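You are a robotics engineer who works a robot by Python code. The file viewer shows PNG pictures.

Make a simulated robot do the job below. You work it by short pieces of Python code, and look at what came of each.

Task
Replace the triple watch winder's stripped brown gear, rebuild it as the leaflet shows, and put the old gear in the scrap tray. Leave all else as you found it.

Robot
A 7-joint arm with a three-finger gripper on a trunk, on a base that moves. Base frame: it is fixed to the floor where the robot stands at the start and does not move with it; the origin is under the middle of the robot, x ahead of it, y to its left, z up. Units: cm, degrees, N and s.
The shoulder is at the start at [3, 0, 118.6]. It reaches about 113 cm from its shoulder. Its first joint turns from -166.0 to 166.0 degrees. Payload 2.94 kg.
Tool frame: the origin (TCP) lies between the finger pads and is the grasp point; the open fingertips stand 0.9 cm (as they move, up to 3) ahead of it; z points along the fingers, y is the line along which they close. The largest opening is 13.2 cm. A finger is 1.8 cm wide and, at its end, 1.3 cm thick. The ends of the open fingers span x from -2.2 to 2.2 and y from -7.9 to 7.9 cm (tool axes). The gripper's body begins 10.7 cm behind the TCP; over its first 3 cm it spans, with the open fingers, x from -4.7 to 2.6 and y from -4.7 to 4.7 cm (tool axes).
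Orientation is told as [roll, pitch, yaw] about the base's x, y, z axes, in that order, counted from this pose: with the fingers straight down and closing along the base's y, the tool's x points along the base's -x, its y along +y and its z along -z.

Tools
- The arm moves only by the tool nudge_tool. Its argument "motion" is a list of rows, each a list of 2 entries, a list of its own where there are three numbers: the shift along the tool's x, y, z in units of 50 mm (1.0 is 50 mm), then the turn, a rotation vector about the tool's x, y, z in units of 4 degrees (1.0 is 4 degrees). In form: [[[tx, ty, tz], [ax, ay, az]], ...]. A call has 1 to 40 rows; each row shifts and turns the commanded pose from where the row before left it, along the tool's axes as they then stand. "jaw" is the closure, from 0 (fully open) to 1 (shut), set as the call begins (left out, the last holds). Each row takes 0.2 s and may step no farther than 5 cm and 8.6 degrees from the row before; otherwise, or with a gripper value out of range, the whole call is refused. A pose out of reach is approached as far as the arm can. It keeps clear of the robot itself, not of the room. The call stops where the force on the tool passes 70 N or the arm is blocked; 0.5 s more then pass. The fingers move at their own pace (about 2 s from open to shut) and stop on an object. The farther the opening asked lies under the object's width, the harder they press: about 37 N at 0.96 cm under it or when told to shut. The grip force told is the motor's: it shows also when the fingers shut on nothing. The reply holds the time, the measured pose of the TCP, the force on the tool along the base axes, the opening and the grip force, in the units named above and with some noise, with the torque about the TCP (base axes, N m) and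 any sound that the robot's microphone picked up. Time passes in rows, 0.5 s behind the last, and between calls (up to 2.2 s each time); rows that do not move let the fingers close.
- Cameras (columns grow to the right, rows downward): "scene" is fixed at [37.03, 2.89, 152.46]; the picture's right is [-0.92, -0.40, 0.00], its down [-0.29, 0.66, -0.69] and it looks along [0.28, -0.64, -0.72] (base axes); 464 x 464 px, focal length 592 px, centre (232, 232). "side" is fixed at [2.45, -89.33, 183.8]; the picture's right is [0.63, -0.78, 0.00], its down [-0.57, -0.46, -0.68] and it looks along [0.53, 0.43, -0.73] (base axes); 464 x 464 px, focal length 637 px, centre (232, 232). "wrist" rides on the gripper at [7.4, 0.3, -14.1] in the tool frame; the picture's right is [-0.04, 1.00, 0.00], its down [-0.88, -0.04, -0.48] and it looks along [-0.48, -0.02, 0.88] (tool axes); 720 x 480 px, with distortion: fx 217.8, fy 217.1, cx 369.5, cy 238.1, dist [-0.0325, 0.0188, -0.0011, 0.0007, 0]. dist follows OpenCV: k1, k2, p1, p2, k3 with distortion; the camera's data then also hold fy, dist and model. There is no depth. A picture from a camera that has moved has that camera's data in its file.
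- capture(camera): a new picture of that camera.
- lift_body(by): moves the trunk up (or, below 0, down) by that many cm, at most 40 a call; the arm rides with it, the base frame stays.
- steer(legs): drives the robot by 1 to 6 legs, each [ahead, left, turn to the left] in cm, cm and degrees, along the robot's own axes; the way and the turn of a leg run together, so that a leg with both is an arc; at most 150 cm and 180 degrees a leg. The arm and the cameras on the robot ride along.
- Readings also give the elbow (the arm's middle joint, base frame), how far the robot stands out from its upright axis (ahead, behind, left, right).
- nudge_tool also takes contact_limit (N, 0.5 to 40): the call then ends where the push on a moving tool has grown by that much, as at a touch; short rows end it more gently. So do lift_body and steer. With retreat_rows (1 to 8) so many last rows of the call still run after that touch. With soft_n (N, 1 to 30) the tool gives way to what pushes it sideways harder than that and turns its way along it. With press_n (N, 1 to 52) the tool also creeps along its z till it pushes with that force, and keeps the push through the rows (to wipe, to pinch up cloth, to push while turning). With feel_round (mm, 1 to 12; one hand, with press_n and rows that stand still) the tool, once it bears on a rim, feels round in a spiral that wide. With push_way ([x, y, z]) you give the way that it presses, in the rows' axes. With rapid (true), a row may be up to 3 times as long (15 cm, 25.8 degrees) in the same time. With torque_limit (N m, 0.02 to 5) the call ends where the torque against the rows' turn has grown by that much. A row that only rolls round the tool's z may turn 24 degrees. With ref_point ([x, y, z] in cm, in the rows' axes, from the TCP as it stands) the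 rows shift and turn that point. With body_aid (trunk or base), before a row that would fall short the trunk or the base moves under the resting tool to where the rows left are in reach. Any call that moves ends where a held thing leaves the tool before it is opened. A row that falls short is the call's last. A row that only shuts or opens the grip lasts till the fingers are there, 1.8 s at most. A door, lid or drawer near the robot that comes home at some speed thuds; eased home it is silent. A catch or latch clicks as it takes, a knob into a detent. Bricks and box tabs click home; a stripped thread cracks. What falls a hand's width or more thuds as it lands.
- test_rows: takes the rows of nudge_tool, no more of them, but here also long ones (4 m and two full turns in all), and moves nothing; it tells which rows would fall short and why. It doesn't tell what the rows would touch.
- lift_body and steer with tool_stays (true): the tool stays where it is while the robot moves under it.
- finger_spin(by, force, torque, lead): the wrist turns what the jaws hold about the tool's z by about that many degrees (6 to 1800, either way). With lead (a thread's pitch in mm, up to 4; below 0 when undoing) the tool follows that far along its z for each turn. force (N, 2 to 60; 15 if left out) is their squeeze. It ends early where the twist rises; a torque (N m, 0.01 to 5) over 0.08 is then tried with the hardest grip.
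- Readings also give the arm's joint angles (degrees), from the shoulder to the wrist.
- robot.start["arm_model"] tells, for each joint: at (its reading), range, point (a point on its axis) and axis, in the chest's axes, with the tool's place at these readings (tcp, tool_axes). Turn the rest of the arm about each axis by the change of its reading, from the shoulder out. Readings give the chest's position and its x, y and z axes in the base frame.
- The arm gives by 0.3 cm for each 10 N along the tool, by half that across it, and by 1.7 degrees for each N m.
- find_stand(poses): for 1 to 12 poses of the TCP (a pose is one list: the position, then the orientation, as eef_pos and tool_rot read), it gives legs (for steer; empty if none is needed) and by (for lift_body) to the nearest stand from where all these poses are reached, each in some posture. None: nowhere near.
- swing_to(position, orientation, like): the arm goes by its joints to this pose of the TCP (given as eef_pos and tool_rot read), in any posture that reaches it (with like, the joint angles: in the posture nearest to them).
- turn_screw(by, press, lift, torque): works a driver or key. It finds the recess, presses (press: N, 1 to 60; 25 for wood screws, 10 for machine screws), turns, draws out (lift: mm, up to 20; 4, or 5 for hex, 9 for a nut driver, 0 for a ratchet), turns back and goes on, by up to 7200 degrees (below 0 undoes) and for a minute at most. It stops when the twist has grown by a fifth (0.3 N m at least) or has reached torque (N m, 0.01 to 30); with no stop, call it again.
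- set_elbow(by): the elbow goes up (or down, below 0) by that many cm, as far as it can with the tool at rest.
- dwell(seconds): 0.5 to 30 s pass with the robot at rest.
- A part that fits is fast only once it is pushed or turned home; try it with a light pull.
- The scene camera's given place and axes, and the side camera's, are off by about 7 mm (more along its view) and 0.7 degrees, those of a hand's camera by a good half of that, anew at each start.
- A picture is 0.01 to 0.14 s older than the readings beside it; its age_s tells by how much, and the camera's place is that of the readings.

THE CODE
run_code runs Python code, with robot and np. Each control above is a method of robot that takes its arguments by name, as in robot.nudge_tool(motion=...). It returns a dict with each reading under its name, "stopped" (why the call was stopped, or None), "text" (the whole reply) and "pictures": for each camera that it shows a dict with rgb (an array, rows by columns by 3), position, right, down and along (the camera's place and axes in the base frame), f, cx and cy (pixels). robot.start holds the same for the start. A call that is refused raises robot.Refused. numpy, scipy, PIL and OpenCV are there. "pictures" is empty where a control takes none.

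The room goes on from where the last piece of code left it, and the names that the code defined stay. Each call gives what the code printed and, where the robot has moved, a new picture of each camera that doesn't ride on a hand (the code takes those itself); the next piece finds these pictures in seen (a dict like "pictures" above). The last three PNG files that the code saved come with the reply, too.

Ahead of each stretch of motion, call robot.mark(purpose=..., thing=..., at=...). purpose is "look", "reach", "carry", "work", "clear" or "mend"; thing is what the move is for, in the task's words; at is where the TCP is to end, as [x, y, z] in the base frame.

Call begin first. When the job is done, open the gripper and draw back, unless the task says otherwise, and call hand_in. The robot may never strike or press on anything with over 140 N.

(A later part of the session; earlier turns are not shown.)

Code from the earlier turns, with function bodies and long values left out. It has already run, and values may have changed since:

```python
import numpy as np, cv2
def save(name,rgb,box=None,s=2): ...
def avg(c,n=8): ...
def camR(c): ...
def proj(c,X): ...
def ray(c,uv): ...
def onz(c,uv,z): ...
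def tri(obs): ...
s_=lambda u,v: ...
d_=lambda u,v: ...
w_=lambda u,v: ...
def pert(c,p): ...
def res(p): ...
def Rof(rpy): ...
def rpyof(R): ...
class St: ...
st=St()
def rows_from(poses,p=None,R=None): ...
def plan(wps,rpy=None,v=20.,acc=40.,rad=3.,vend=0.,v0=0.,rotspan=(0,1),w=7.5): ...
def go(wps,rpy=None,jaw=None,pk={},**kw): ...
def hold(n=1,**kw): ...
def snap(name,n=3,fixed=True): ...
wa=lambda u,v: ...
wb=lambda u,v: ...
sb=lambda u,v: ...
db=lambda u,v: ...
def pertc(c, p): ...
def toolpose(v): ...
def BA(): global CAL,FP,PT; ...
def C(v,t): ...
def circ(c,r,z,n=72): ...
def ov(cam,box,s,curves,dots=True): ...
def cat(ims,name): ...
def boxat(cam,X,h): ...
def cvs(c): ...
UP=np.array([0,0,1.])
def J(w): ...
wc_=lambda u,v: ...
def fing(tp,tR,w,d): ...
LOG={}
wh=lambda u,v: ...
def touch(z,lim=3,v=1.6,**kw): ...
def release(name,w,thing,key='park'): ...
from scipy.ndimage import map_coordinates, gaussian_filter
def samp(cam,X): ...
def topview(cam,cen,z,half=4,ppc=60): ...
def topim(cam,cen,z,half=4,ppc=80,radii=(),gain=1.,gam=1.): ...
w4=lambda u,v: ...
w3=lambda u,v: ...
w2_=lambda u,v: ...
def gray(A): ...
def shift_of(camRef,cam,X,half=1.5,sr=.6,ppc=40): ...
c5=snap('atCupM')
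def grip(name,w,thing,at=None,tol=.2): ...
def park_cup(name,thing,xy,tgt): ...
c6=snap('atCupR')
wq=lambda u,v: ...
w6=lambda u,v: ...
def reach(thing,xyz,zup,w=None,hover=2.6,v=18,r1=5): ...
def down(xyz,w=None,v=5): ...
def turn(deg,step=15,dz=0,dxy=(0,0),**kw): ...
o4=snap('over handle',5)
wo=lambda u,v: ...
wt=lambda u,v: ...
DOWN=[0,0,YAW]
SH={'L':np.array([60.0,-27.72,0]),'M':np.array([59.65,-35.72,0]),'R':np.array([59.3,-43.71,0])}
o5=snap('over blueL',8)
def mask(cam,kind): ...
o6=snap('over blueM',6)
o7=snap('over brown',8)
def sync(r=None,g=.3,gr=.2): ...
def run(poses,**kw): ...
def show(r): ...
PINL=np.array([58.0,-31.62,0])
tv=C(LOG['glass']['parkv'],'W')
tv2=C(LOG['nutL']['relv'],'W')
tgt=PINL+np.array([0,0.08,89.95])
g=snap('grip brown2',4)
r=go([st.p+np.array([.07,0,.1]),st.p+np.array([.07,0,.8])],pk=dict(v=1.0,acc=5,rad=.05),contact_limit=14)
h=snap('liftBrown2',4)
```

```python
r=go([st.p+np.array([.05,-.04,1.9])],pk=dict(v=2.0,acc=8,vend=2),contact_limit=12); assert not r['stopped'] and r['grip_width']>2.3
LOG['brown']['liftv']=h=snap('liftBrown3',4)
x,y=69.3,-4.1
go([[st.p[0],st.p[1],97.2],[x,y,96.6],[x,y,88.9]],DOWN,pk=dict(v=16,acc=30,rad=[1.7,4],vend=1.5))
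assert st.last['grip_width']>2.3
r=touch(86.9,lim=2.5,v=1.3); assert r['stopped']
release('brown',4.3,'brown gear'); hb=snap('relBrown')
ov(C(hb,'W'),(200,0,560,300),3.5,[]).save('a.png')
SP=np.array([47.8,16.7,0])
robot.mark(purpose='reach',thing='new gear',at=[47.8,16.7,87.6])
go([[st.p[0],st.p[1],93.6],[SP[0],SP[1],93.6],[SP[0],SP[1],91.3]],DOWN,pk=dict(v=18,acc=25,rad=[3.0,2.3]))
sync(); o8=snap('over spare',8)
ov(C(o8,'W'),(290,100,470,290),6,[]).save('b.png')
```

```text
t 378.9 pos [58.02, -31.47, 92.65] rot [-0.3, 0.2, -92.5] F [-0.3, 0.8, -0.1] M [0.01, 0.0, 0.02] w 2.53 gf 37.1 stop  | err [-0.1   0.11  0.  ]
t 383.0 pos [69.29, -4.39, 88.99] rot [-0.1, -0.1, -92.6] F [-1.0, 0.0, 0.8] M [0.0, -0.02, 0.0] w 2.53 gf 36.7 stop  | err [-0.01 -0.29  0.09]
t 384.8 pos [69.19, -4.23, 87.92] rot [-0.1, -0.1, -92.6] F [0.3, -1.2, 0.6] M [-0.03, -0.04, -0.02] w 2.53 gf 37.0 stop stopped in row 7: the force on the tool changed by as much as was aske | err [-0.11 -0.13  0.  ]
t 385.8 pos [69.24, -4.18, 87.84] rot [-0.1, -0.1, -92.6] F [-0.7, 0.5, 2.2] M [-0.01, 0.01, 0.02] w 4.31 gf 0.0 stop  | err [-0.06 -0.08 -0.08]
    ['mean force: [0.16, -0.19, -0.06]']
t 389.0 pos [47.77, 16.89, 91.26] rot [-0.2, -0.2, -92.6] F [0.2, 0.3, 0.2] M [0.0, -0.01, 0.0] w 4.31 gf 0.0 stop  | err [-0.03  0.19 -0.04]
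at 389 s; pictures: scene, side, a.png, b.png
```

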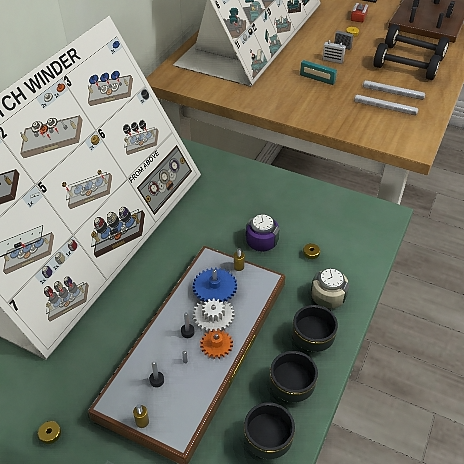

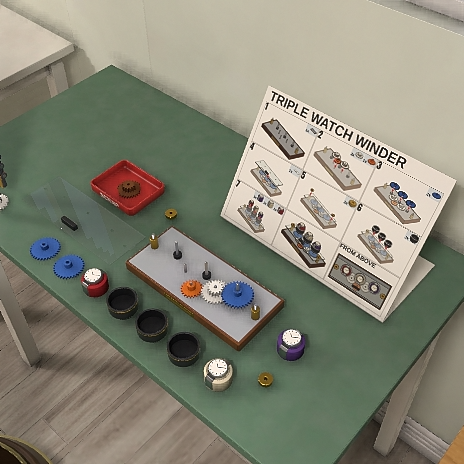

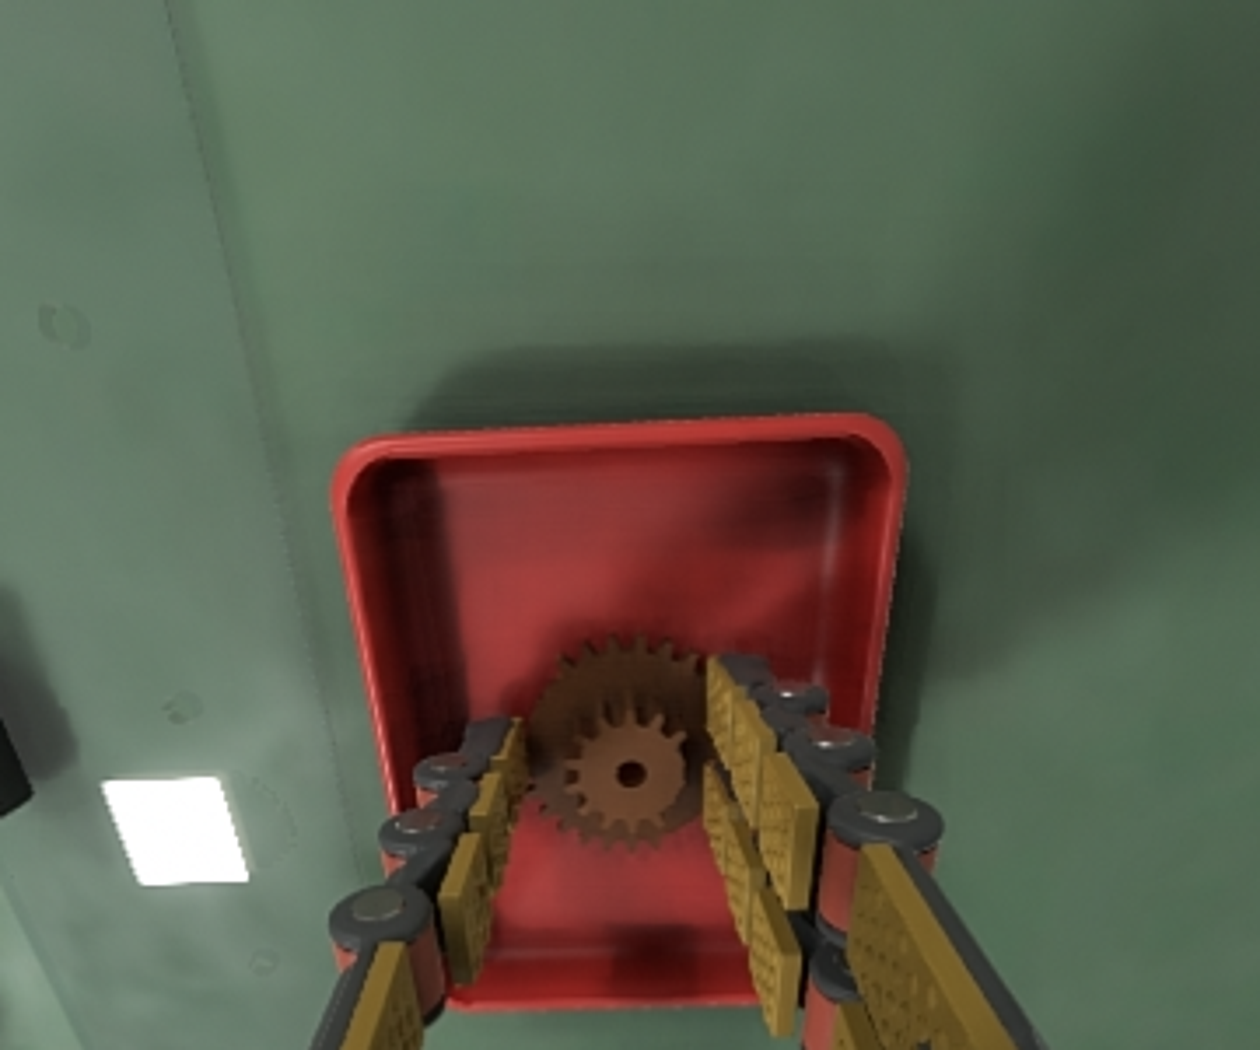

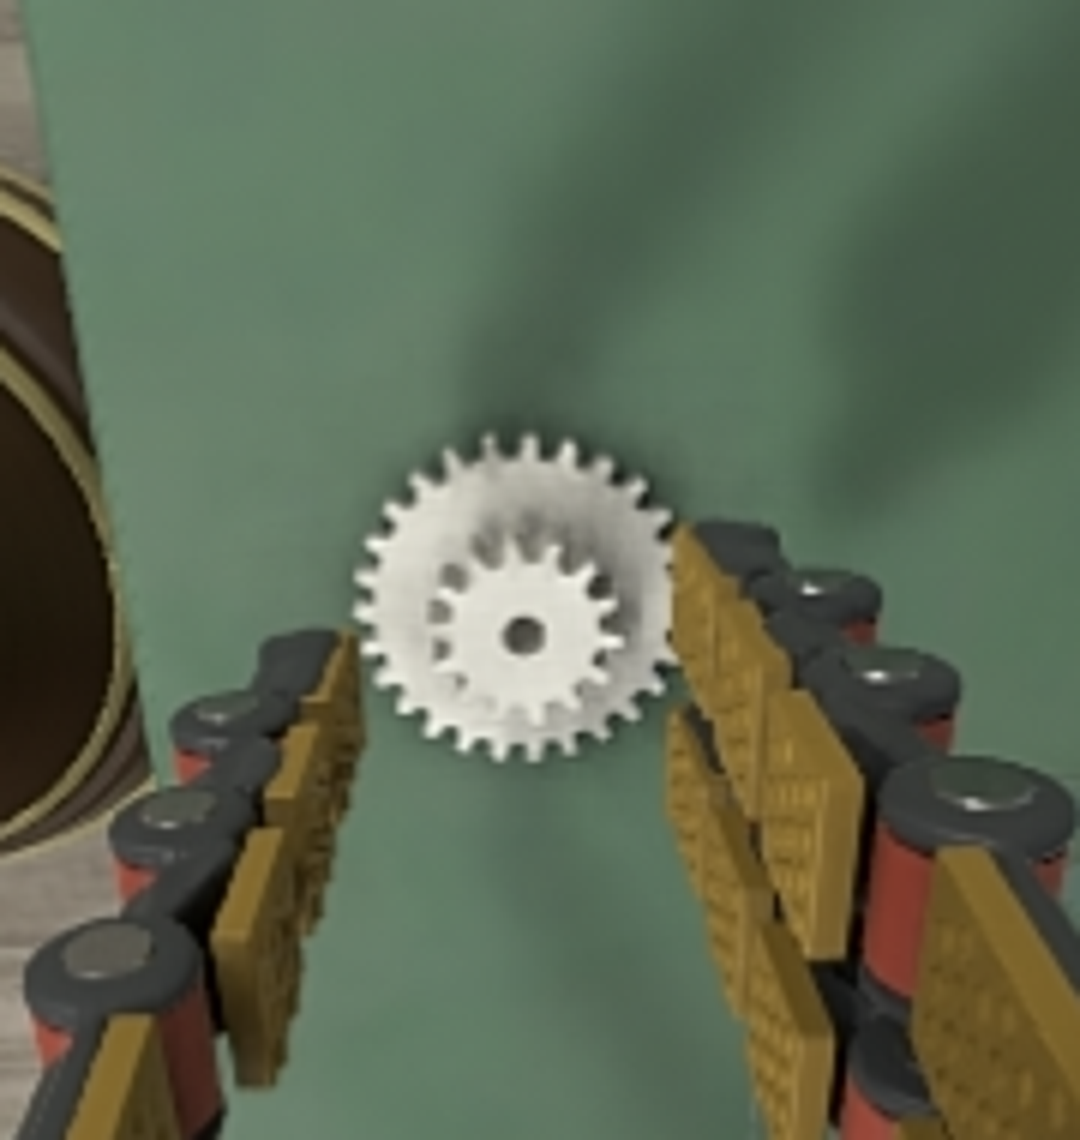

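```python
def ring(cam,c,r,z,n=720,chan=None):
    t=np.arange(n)*2*np.pi/n; X=np.stack([c[0]+r*np.cos(t),c[1]+r*np.sin(t),np.full(n,z)],1)
    v=samp(cam,X); return np.degrees(t),(v@np.array(chan) if chan is not None else v.mean(1))
def phase(cam,c,r,z,N,arcs=[(0,360)],chan=None):
    t,v=ring(cam,c,r,z,chan=chan); m=np.zeros(len(t),bool)
    for a0,a1 in arcs: m|=((t-a0)%360)<=(a1-a0)
    v=v-gaussian_filter(v,720/N/1.5,mode='wrap'); f=(v*np.exp(1j*np.radians(t)*N))[m].mean()
    return (np.degrees(np.angle(f))/N)%(360/N),abs(f)
oW=C(o8,'W'); cN=onz(oW,(290+524/6,100+635/6),85.6); print('new',cN)
for N in range(24,31): print(N,phase(oW,cN,2.62,84.28,N,[(60,300)]),end=' ')
print()
for N in range(12,16): print(N,phase(oW,cN,1.42,85.6,N,[(-30,210)]),end=' ')
print()
cat([topim(oW,cN,84.28,3.2,120,[2.62]),topim(oW,cN,85.6,3.2,120,[1.42])],'a.png')
for k in ['plateFL','plateBL','plateBR','plateFR']:
    print(k,shift_of(C(o4,'S'),C(o8,'S'),PT[k],half=1),shift_of(C(o5,'S'),C(o8,'S'),PT[k],half=1))
ov(C(o8,'S'),(125,250,255,430),7,[circ(PINL,.25,88.5,12),circ(PINL,.25,86.27,12),circ(SH['L'],.25,90.7,12),circ(SH['M'],.25,90.7,12),circ(SH['R'],.25,90.7,12)]).save('b.png')
```

```text
new [47.89 16.55 85.6 ]
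24 (np.float64(3.8407305630900708), np.float64(1.3161321854814045)) 25 (np.float64(11.459829473061271), np.float64(5.02265573744907)) 26 (np.float64(10.86003073339308), np.float64(17.006748932925145)) 27 (np.float64(3.7839448981360118), np.float64(33.808456610742866)) 28 (np.float64(10.212874873248627), np.float64(12.780032669956881)) 29 (np.float64(9.369046354580565), np.float64(6.019116922755871)) 30 (np.float64(8.788648606481349), np.float64(1.6607483797401081)) 
12 (np.float64(17.391108261684288), np.float64(7.130004639707894)) 13 (np.float64(13.008191526164634), np.float64(16.802284115014416)) 14 (np.float64(17.199026932895123), np.float64(24.5052252943394)) 15 (np.float64(20.309995930868116), np.float64(6.852509035286825)) 
plateFL (array([-0.,  0.], dtype=float32), 0.9994221925735474) (array([-0., -0.], dtype=float32), 0.9866482615470886)
plateBL (array([0., 0.], dtype=float32), 0.9849275350570679) (array([ 0., -0.], dtype=float32), 0.9872573614120483)
plateBR (array([ 0.6, -0.6]), -0.0020088856108486652) (array([-0.,  0.], dtype=float32), 0.9991835951805115)
plateFR (array([-0.,  0.], dtype=float32), 0.9983271956443787) (array([-0.,  0.], dtype=float32), 0.9982323050498962)
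at 389 s; pictures: a.png, b.png
```

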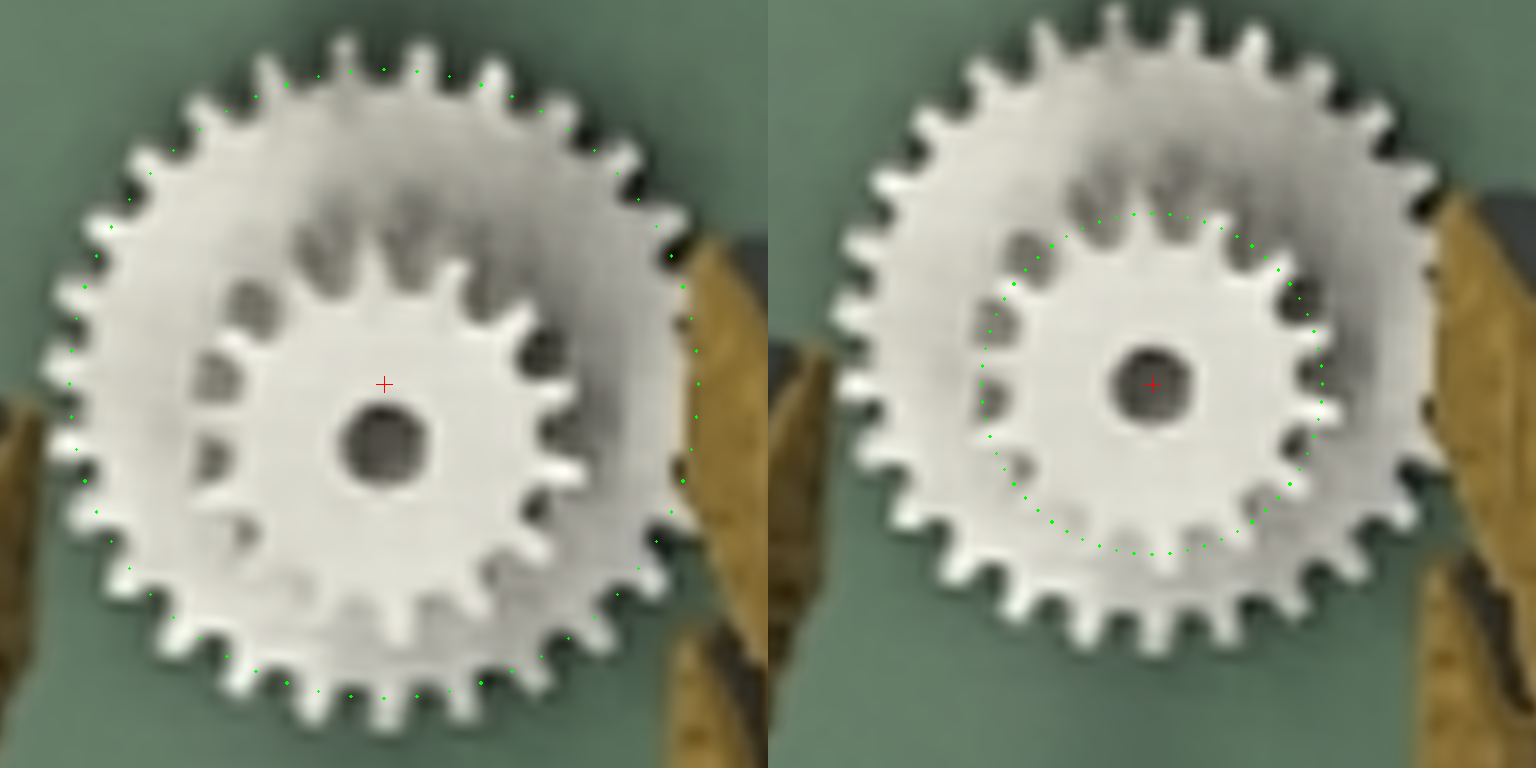

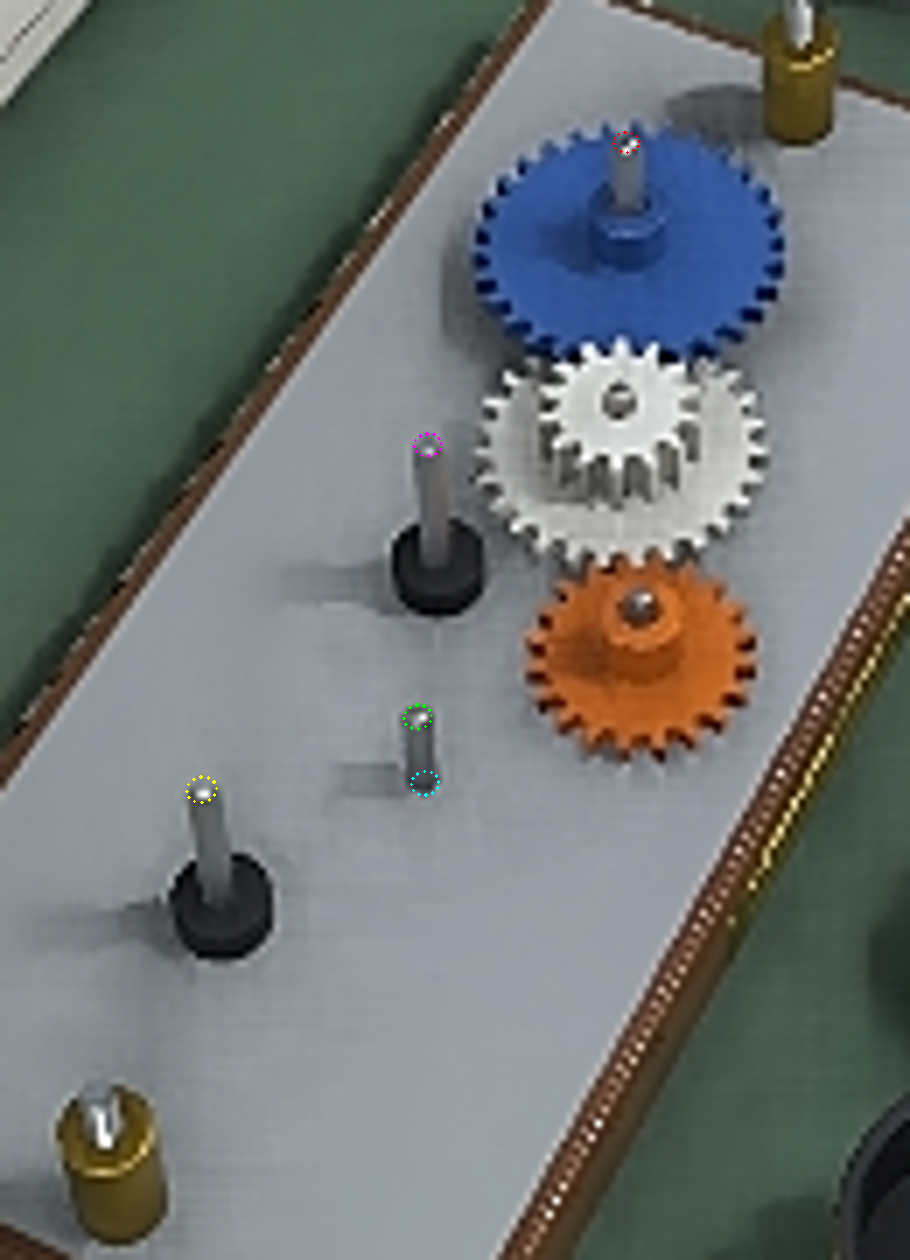

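```python
W6=C(o6,'W'); W7=C(o7,'W'); Wc6=C(c6,'W'); S8=C(o8,'S')
ORG=np.array([55.45,-35.5,0]); PINR=np.array([57.66,-39.6,0])
def fitgear(cam,c,r,z,N,arcs,chan=None):
    best=None
    for dx in np.arange(-.3,.31,.03):
        for dy in np.arange(-.3,.31,.03):
            ph,am=phase(cam,c+np.array([dx,dy,0]),r,z,N,arcs,chan)
            if best is None or am>best[0]: best=(am,ph,c[:2]+[dx,dy])
    return np.round(best[0],1),np.round(best[1],1),best[2]
for N in (19,20,21): print('orange',N,fitgear(W6,ORG,1.98,86.85,N,[(70,220)],(1,0,-1)),fitgear(S8,ORG,1.98,86.85,N,[(-60,200)],(1,0,-1)))
print('brown wheel',phase(W6,PINL,2.68,86.85,27,[(60,125),(170,215)],(1,0,-1)),'brown pinion',phase(W6,PINL,1.38,88.2,14,[(30,200)],(1,0,0)))
print('white wheel',fitgear(W7,PINR,2.68,86.85,27,[(60,220)]),'pinion',fitgear(Wc6,PINR,1.4,88.2,14,[(-80,110)]))
for N in (30,31,32): print('blueM',N,fitgear(Wc6,SH['M'],3.05,87.75,N,[(-90,100)],(-1,0,1)),'blueL',fitgear(C(c5,'W'),SH['L'],3.05,87.75,N,[(-60,220)],(-1,0,1)))
cN2=cN+np.array([0,.05,0])
print('new',fitgear(oW,cN,2.68,84.3,27,[(40,320)]),phase(oW,cN,1.38,85.6,14,[(-30,210)]))
```

```text
orange 19 (np.float64(13.2), np.float64(8.9), array([ 55.45, -35.41])) (np.float64(7.8), np.float64(12.6), array([ 55.39, -35.29]))
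orange 20 (np.float64(14.1), np.float64(15.4), array([ 55.51, -35.47])) (np.float64(8.0), np.float64(15.0), array([ 55.33, -35.44]))
orange 21 (np.float64(13.3), np.float64(4.6), array([ 55.57, -35.5 ])) (np.float64(7.0), np.float64(0.4), array([ 55.3 , -35.56]))
brown wheel (np.float64(13.185758506810542), np.float64(5.4638552663381965)) brown pinion (np.float64(8.714236641670842), np.float64(12.778595600366984))
white wheel (np.float64(26.2), np.float64(1.5), array([ 57.75, -39.45])) pinion (np.float64(23.5), np.float64(11.0), array([ 57.6 , -39.57]))
blueM 30 (np.float64(8.5), np.float64(3.4), array([ 59.57, -35.7 ])) blueL (np.float64(7.7), np.float64(3.3), array([ 59.95, -27.74]))
blueM 31 (np.float64(9.6), np.float64(3.9), array([ 59.48, -35.73])) blueL (np.float64(7.4), np.float64(5.7), array([ 59.92, -27.86]))
blueM 32 (np.float64(8.5), np.float64(3.9), array([ 59.39, -35.73])) blueL (np.float64(5.6), np.float64(7.8), array([ 59.89, -27.95]))
new (np.float64(34.0), np.float64(3.7), array([47.89, 16.55])) (np.float64(17.134781547174363), np.float64(26.527472564279822))
at 389 s; pictures: none, as the robot has not moved
```

```python
tgt=np.array([47.86,16.55,87.5])
robot.mark(purpose='reach',thing='new gear',at=list(tgt))
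go([tgt],DOWN,pk=dict(v=2.5,acc=6),contact_limit=4)
r=hold(1,jaw=1.0); assert 2.3<r['grip_width']<3.2
g=snap('grip new',6); LOG['new']=dict(gv=g,seat=np.array(r['eef_pos'])); sync()
robot.mark(purpose='carry',thing='new gear',at=[57.96,-31.62,90.0])
go([[st.p[0],st.p[1],96.6],[57.96,-31.62,96.6],[57.96,-31.62,93.0]],[0,0,-90.1],pk=dict(v=18,acc=22,rad=[5,1.4]))
sync(); o9=snap('new over pin',8)
cat([ov(C(g,'W'),(320,160,440,280),6.5,[]),ov(C(o9,'W'),(320,160,440,280),6.5,[])],'a.png')
cat([ov(C(o9,'S'),(135,290,235,390),8,[circ(PINL,.25,88.5,12)]),ov(C(o9,'D'),(150,230,230,310),10,[circ(PINL,.25,88.5,12)])],'b.png')
```

```text
t 391.5 pos [47.74, 16.53, 87.36] rot [-0.2, -0.2, -92.6] F [0.4, 0.2, 0.4] M [-0.01, 0.03, -0.01] w 4.31 gf 0.1 stop  | err [-0.12 -0.02 -0.14]
t 392.9 pos [47.74, 16.51, 87.46] rot [0.0, -0.2, -92.6] F [0.4, -1.2, -0.5] M [-0.02, 0.02, 0.01] w 2.48 gf 36.9 stop  | err [-0.12 -0.04 -0.04]
    ['mean force: [-0.22, 0.06, -0.17]']
t 398.3 pos [58.16, -31.63, 92.91] rot [0.0, -0.2, -90.1] F [0.2, 0.2, -0.5] M [-0.02, 0.0, -0.01] w 2.48 gf 36.9 stop  | err [ 0.2  -0.01 -0.09]
at 398 s; pictures: scene, side, a.png, b.png
```

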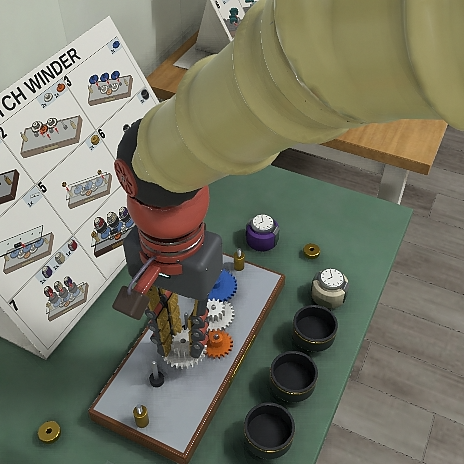

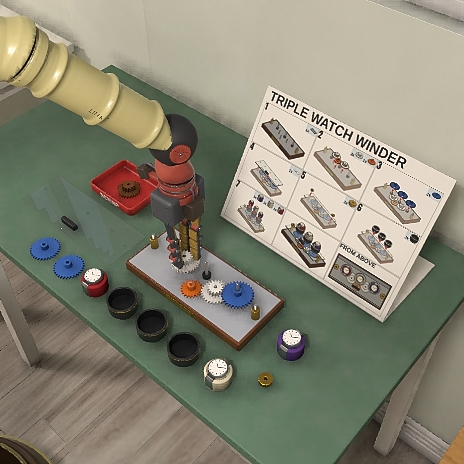

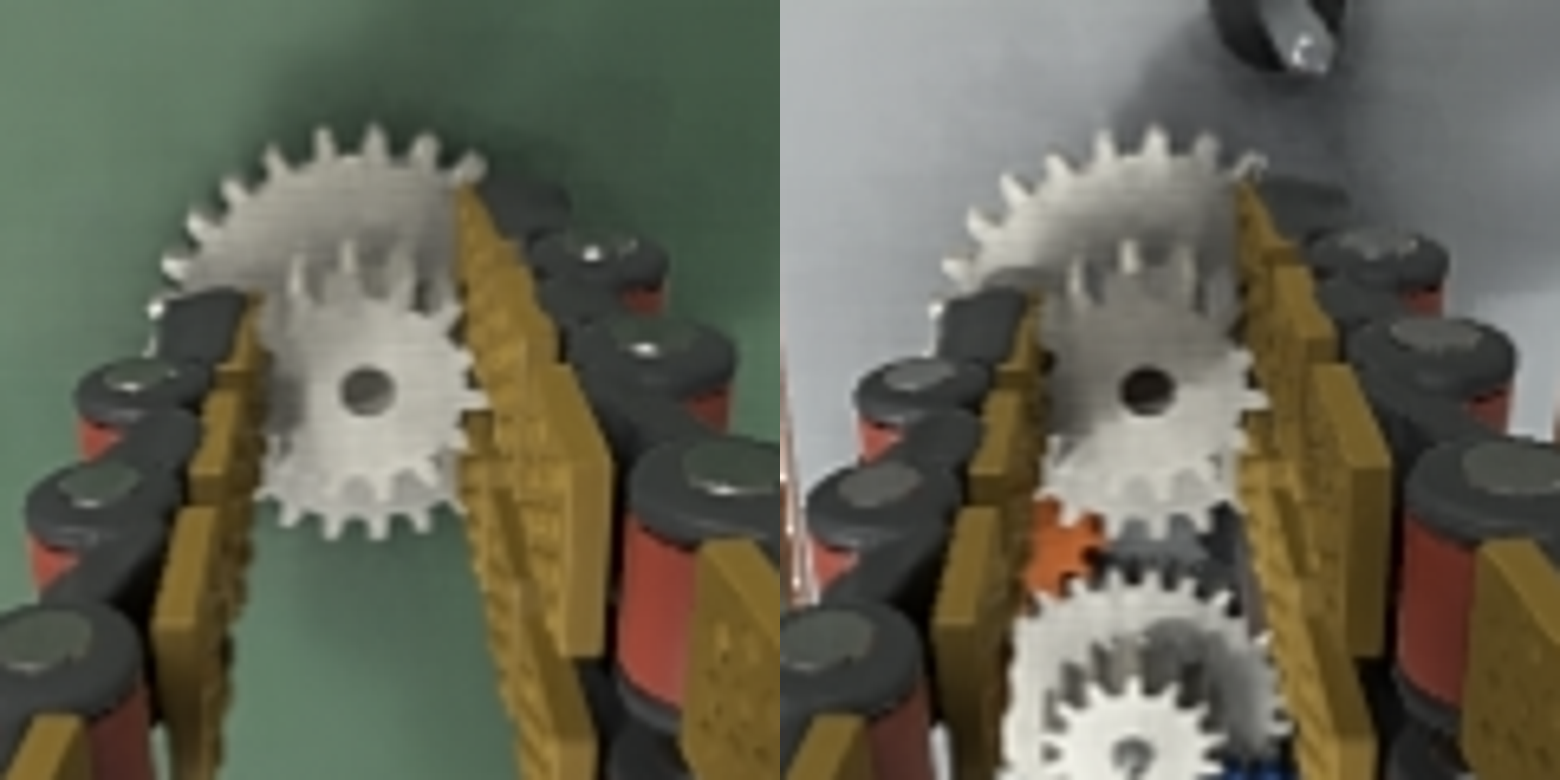

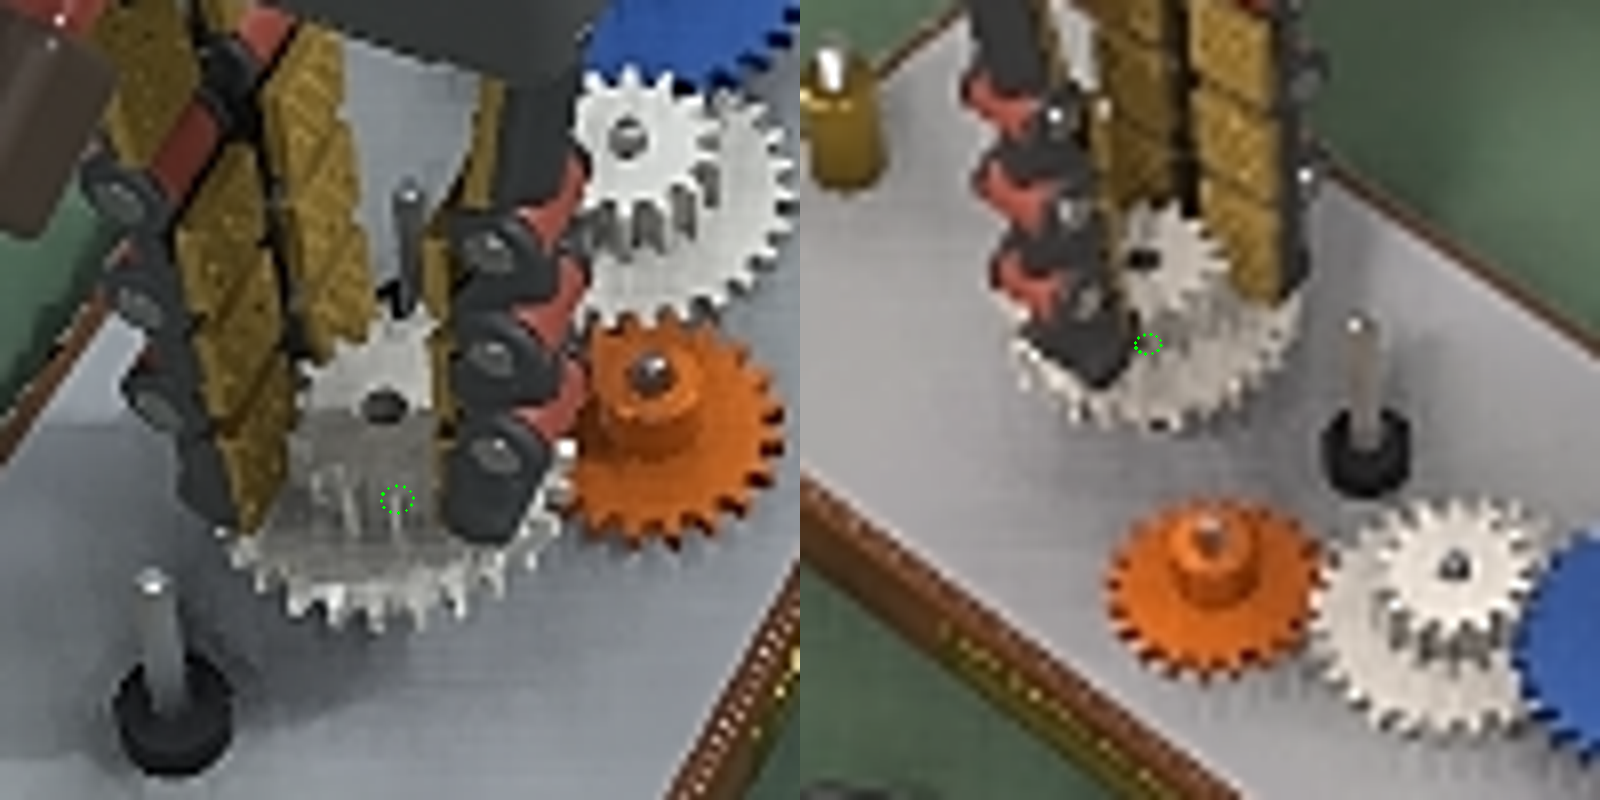

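```python
W9,S9,D9=[C(o9,t) for t in 'WSD']
bS=np.array([135+383/8,290+407/8]); bD=np.array([150+(1142-800)/10,230+259/10]); bW=np.array([320+(1147-780)/6.5,160+391/6.5])
X,e=tri([(W9,bW),(S9,bS),(D9,bD)]); print('bore',X,e,'tcp',st.last['eef_pos'],'cmd',st.p)
print(onz(W9,bW,91.05),onz(S9,bS,91.05),onz(D9,bD,91.05))
# the brown gear's bore on the same pin, seen by the same cameras
S7,D7=C(o7,'S'),C(o7,'D')
print('pin',onz(W7,(290+512/6,100+617/6),88.2),onz(S7,(135+397/8,280+590/8),88.2),onz(D7,(150+(1239-960)/8,225+322/8),88.2))
cat([topim(W7,PINL,88.2,1.7,150,[.33]),topim(S7,PINL,88.2,1.7,150,[.33]),topim(D7,PINL,88.2,1.7,150,[.33])],'a.png')
cat([topim(W9,PINL,91.05,1.7,150,[.33]),topim(S9,PINL,91.05,1.7,150,[.33]),topim(D9,PINL,91.05,1.7,150,[.33])],'b.png')
```

```text
bore [ 58.08 -31.66  91.04] [[-0.6, -0.7], [0.1, -0.3], [0.3, -0.1]] tcp [58.16, -31.63, 92.91] cmd [ 58.02 -31.62  92.97]
[ 58.13 -31.73  91.05] [ 58.07 -31.62  91.05] [ 58.03 -31.65  91.05]
pin [ 58.05 -31.54  88.2 ] [ 58.02 -31.61  88.2 ] [ 58.02 -31.58  88.2 ]
at 398 s; pictures: a.png, b.png
```

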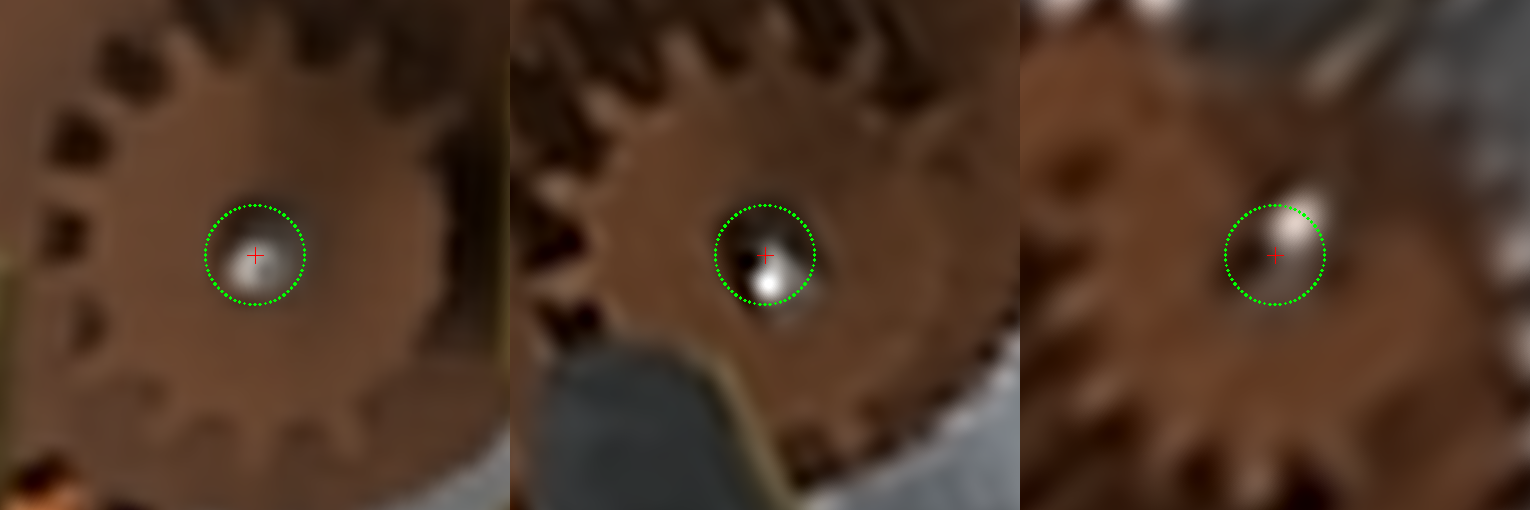

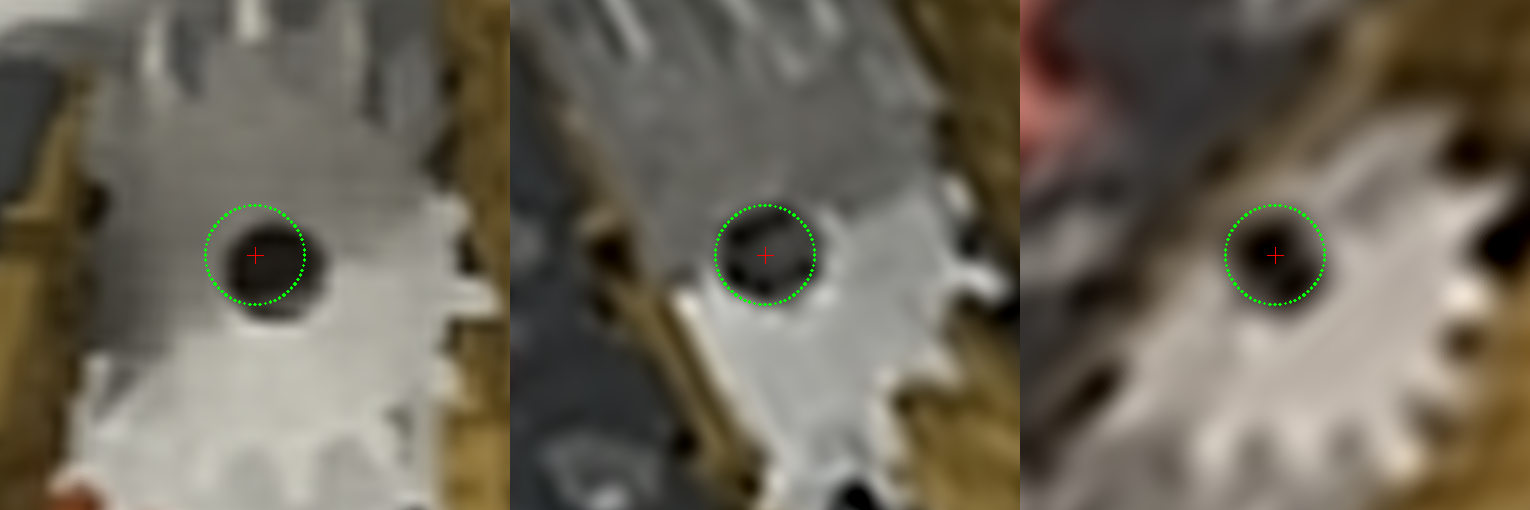

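```python
robot.mark(purpose='carry',thing='new gear',at=[58.07,-31.58,90.05])
r=go([[58.06,-31.58,92.6],[58.06,-31.58,89.6]],pk=dict(v=1.3,acc=10,rad=.1,vend=1),contact_limit=5)
h=snap('new on pin',5)
cat([ov(C(h,'W'),(320,160,440,280),6.5,[]),ov(C(h,'S'),(135,290,235,390),8,[])],'a.png')
```

```text
t 401.7 pos [57.99, -31.52, 90.04] rot [0.1, -0.2, -90.1] F [2.7, -1.5, -0.1] M [-0.05, -0.05, 0.0] w 2.48 gf 36.9 stop stopped in row 14: the force on the tool changed by as much as was ask | err [-0.07  0.06  0.  ]
at 402 s; pictures: scene, side, a.png
```

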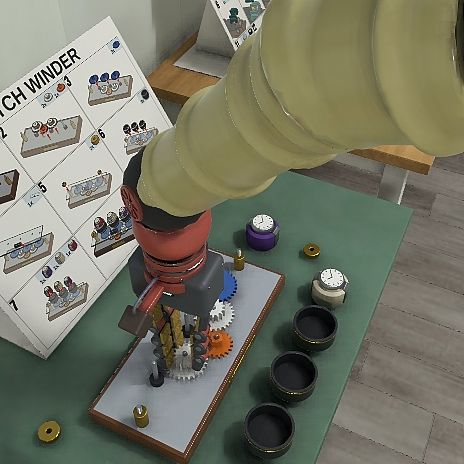

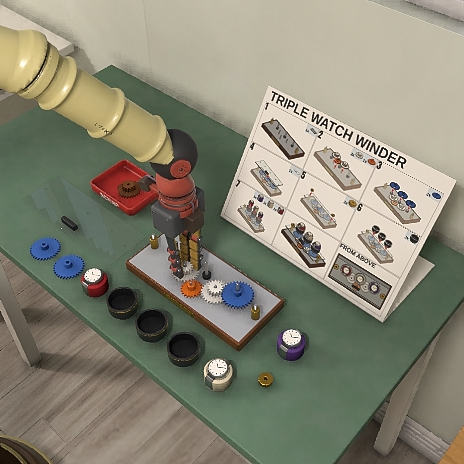

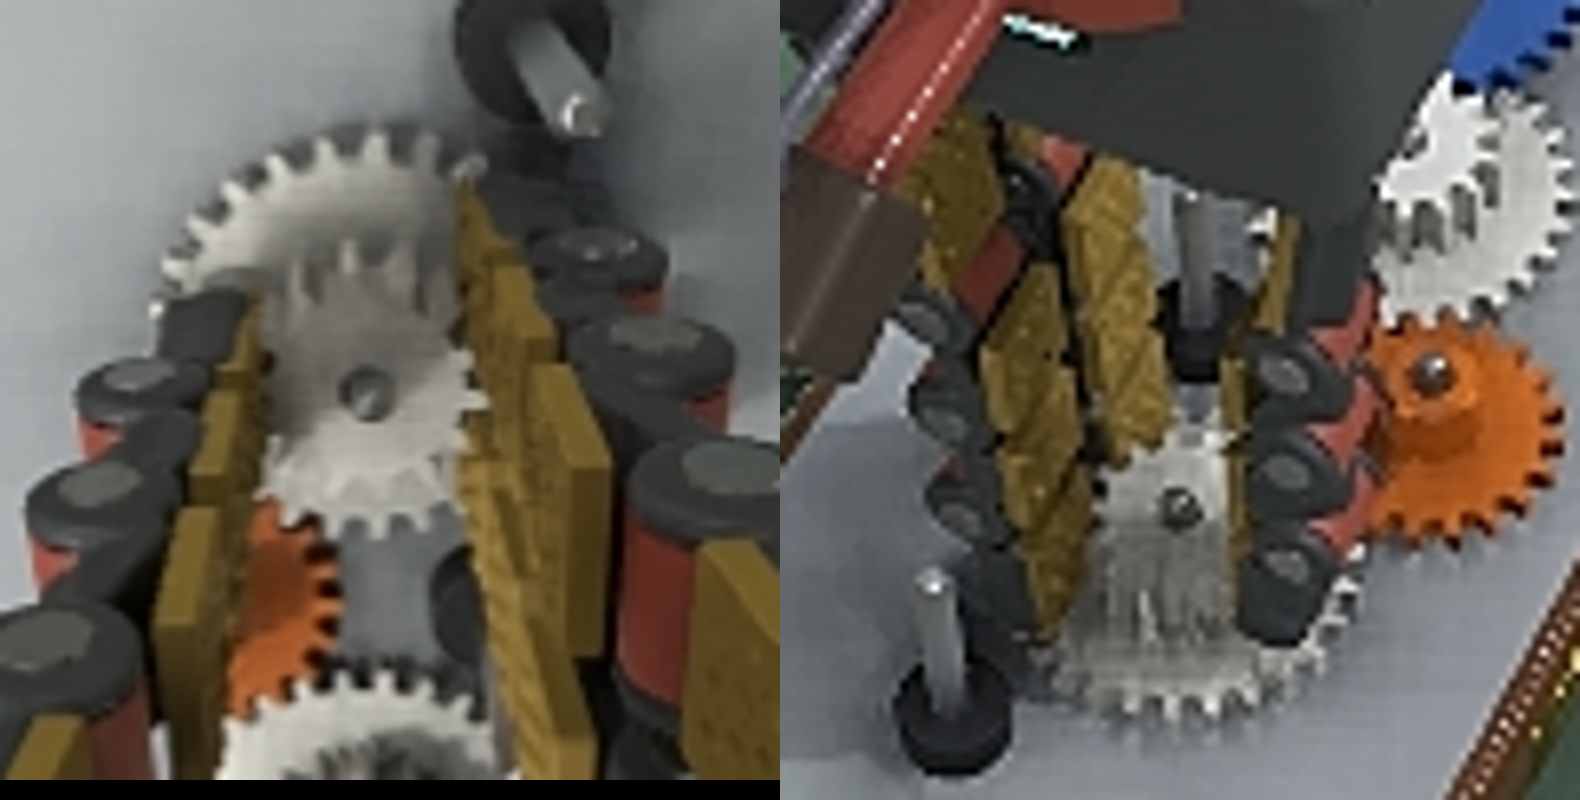

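```python
robot.mark(purpose='work',thing='new gear',at=[58.06,-31.58,89.9])
r=touch(89.55,lim=9,v=.8)
release('new',4.0,'new gear','home'); hb=snap('relNew')
tgt=LOG['blueM']['park'].copy(); tgt[2]=87.5
print(tgt,LOG['blueM']['relv']['r']['eef_pos'])
rv=C(LOG['blueM']['relv'],'W'); cM=onz(rv,(260+350/3,656/3),85.2); print('hub',cM)
rv=C(LOG['blueL']['relv'],'W'); cL=onz(rv,(260+467/4,872/4),85.2); print('hubL',cL)
robot.mark(purpose='reach',thing='middle blue gear',at=list(tgt))
go([[st.p[0],st.p[1],95.6],[tgt[0],tgt[1],95.0],tgt+UP*2.6],DOWN,pk=dict(v=18,acc=25,rad=[1.6,3.5]))
sync(); o10=snap('over blueM park',5)
ov(C(o10,'S'),(125,250,255,430),7,[circ(PINL,1.55,88.2),circ(PINL,2.85,86.85),circ(PINR,1.55,88.2),circ(PINR,2.85,86.85)]).save('a.png')
cat([ov(C(hb,'W'),(320,160,440,280),6,[]),topim(C(o10,'W'),tgt,85.2,3.6,100,[.75])],'b.png')
ov(C(o10,'D'),(150,225,260,320),9,[circ(PINL,1.55,88.2),circ(PINL,2.85,86.85),circ(PINR,1.55,88.2),circ(PINR,2.85,86.85)]).save('c.png')
```

```text
t 403.2 pos [58.03, -31.69, 90.13] rot [0.0, -0.1, -90.1] F [0.0, 0.2, 0.2] M [-0.02, -0.05, 0.02] w 2.48 gf 37.0 stop stopped in row 4: the force on the tool changed by as much as was aske | err [-0.03 -0.11  0.09]
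t 404.1 pos [58.1, -31.54, 90.14] rot [0.0, -0.1, -90.1] F [-0.9, 1.0, 0.3] M [0.02, 0.03, 0.01] w 4.01 gf 0.0 stop  | err [0.04 0.04 0.1 ]
    ['mean force: [-0.1, -0.16, 0.34]']
[45.86 -2.93 87.5 ] [45.85, -2.91, 87.55]
hub [45.77 -2.97 85.2 ]
hubL [ 45.55 -10.63  85.2 ]
t 408.2 pos [45.56, -3.09, 90.08] rot [0.0, -0.1, -92.7] F [1.3, 0.0, 0.3] M [0.03, 0.02, -0.01] w 4.01 gf 0.1 stop  | err [-0.3  -0.16 -0.02]
at 408 s; pictures: scene, side, a.png, b.png, c.png
```

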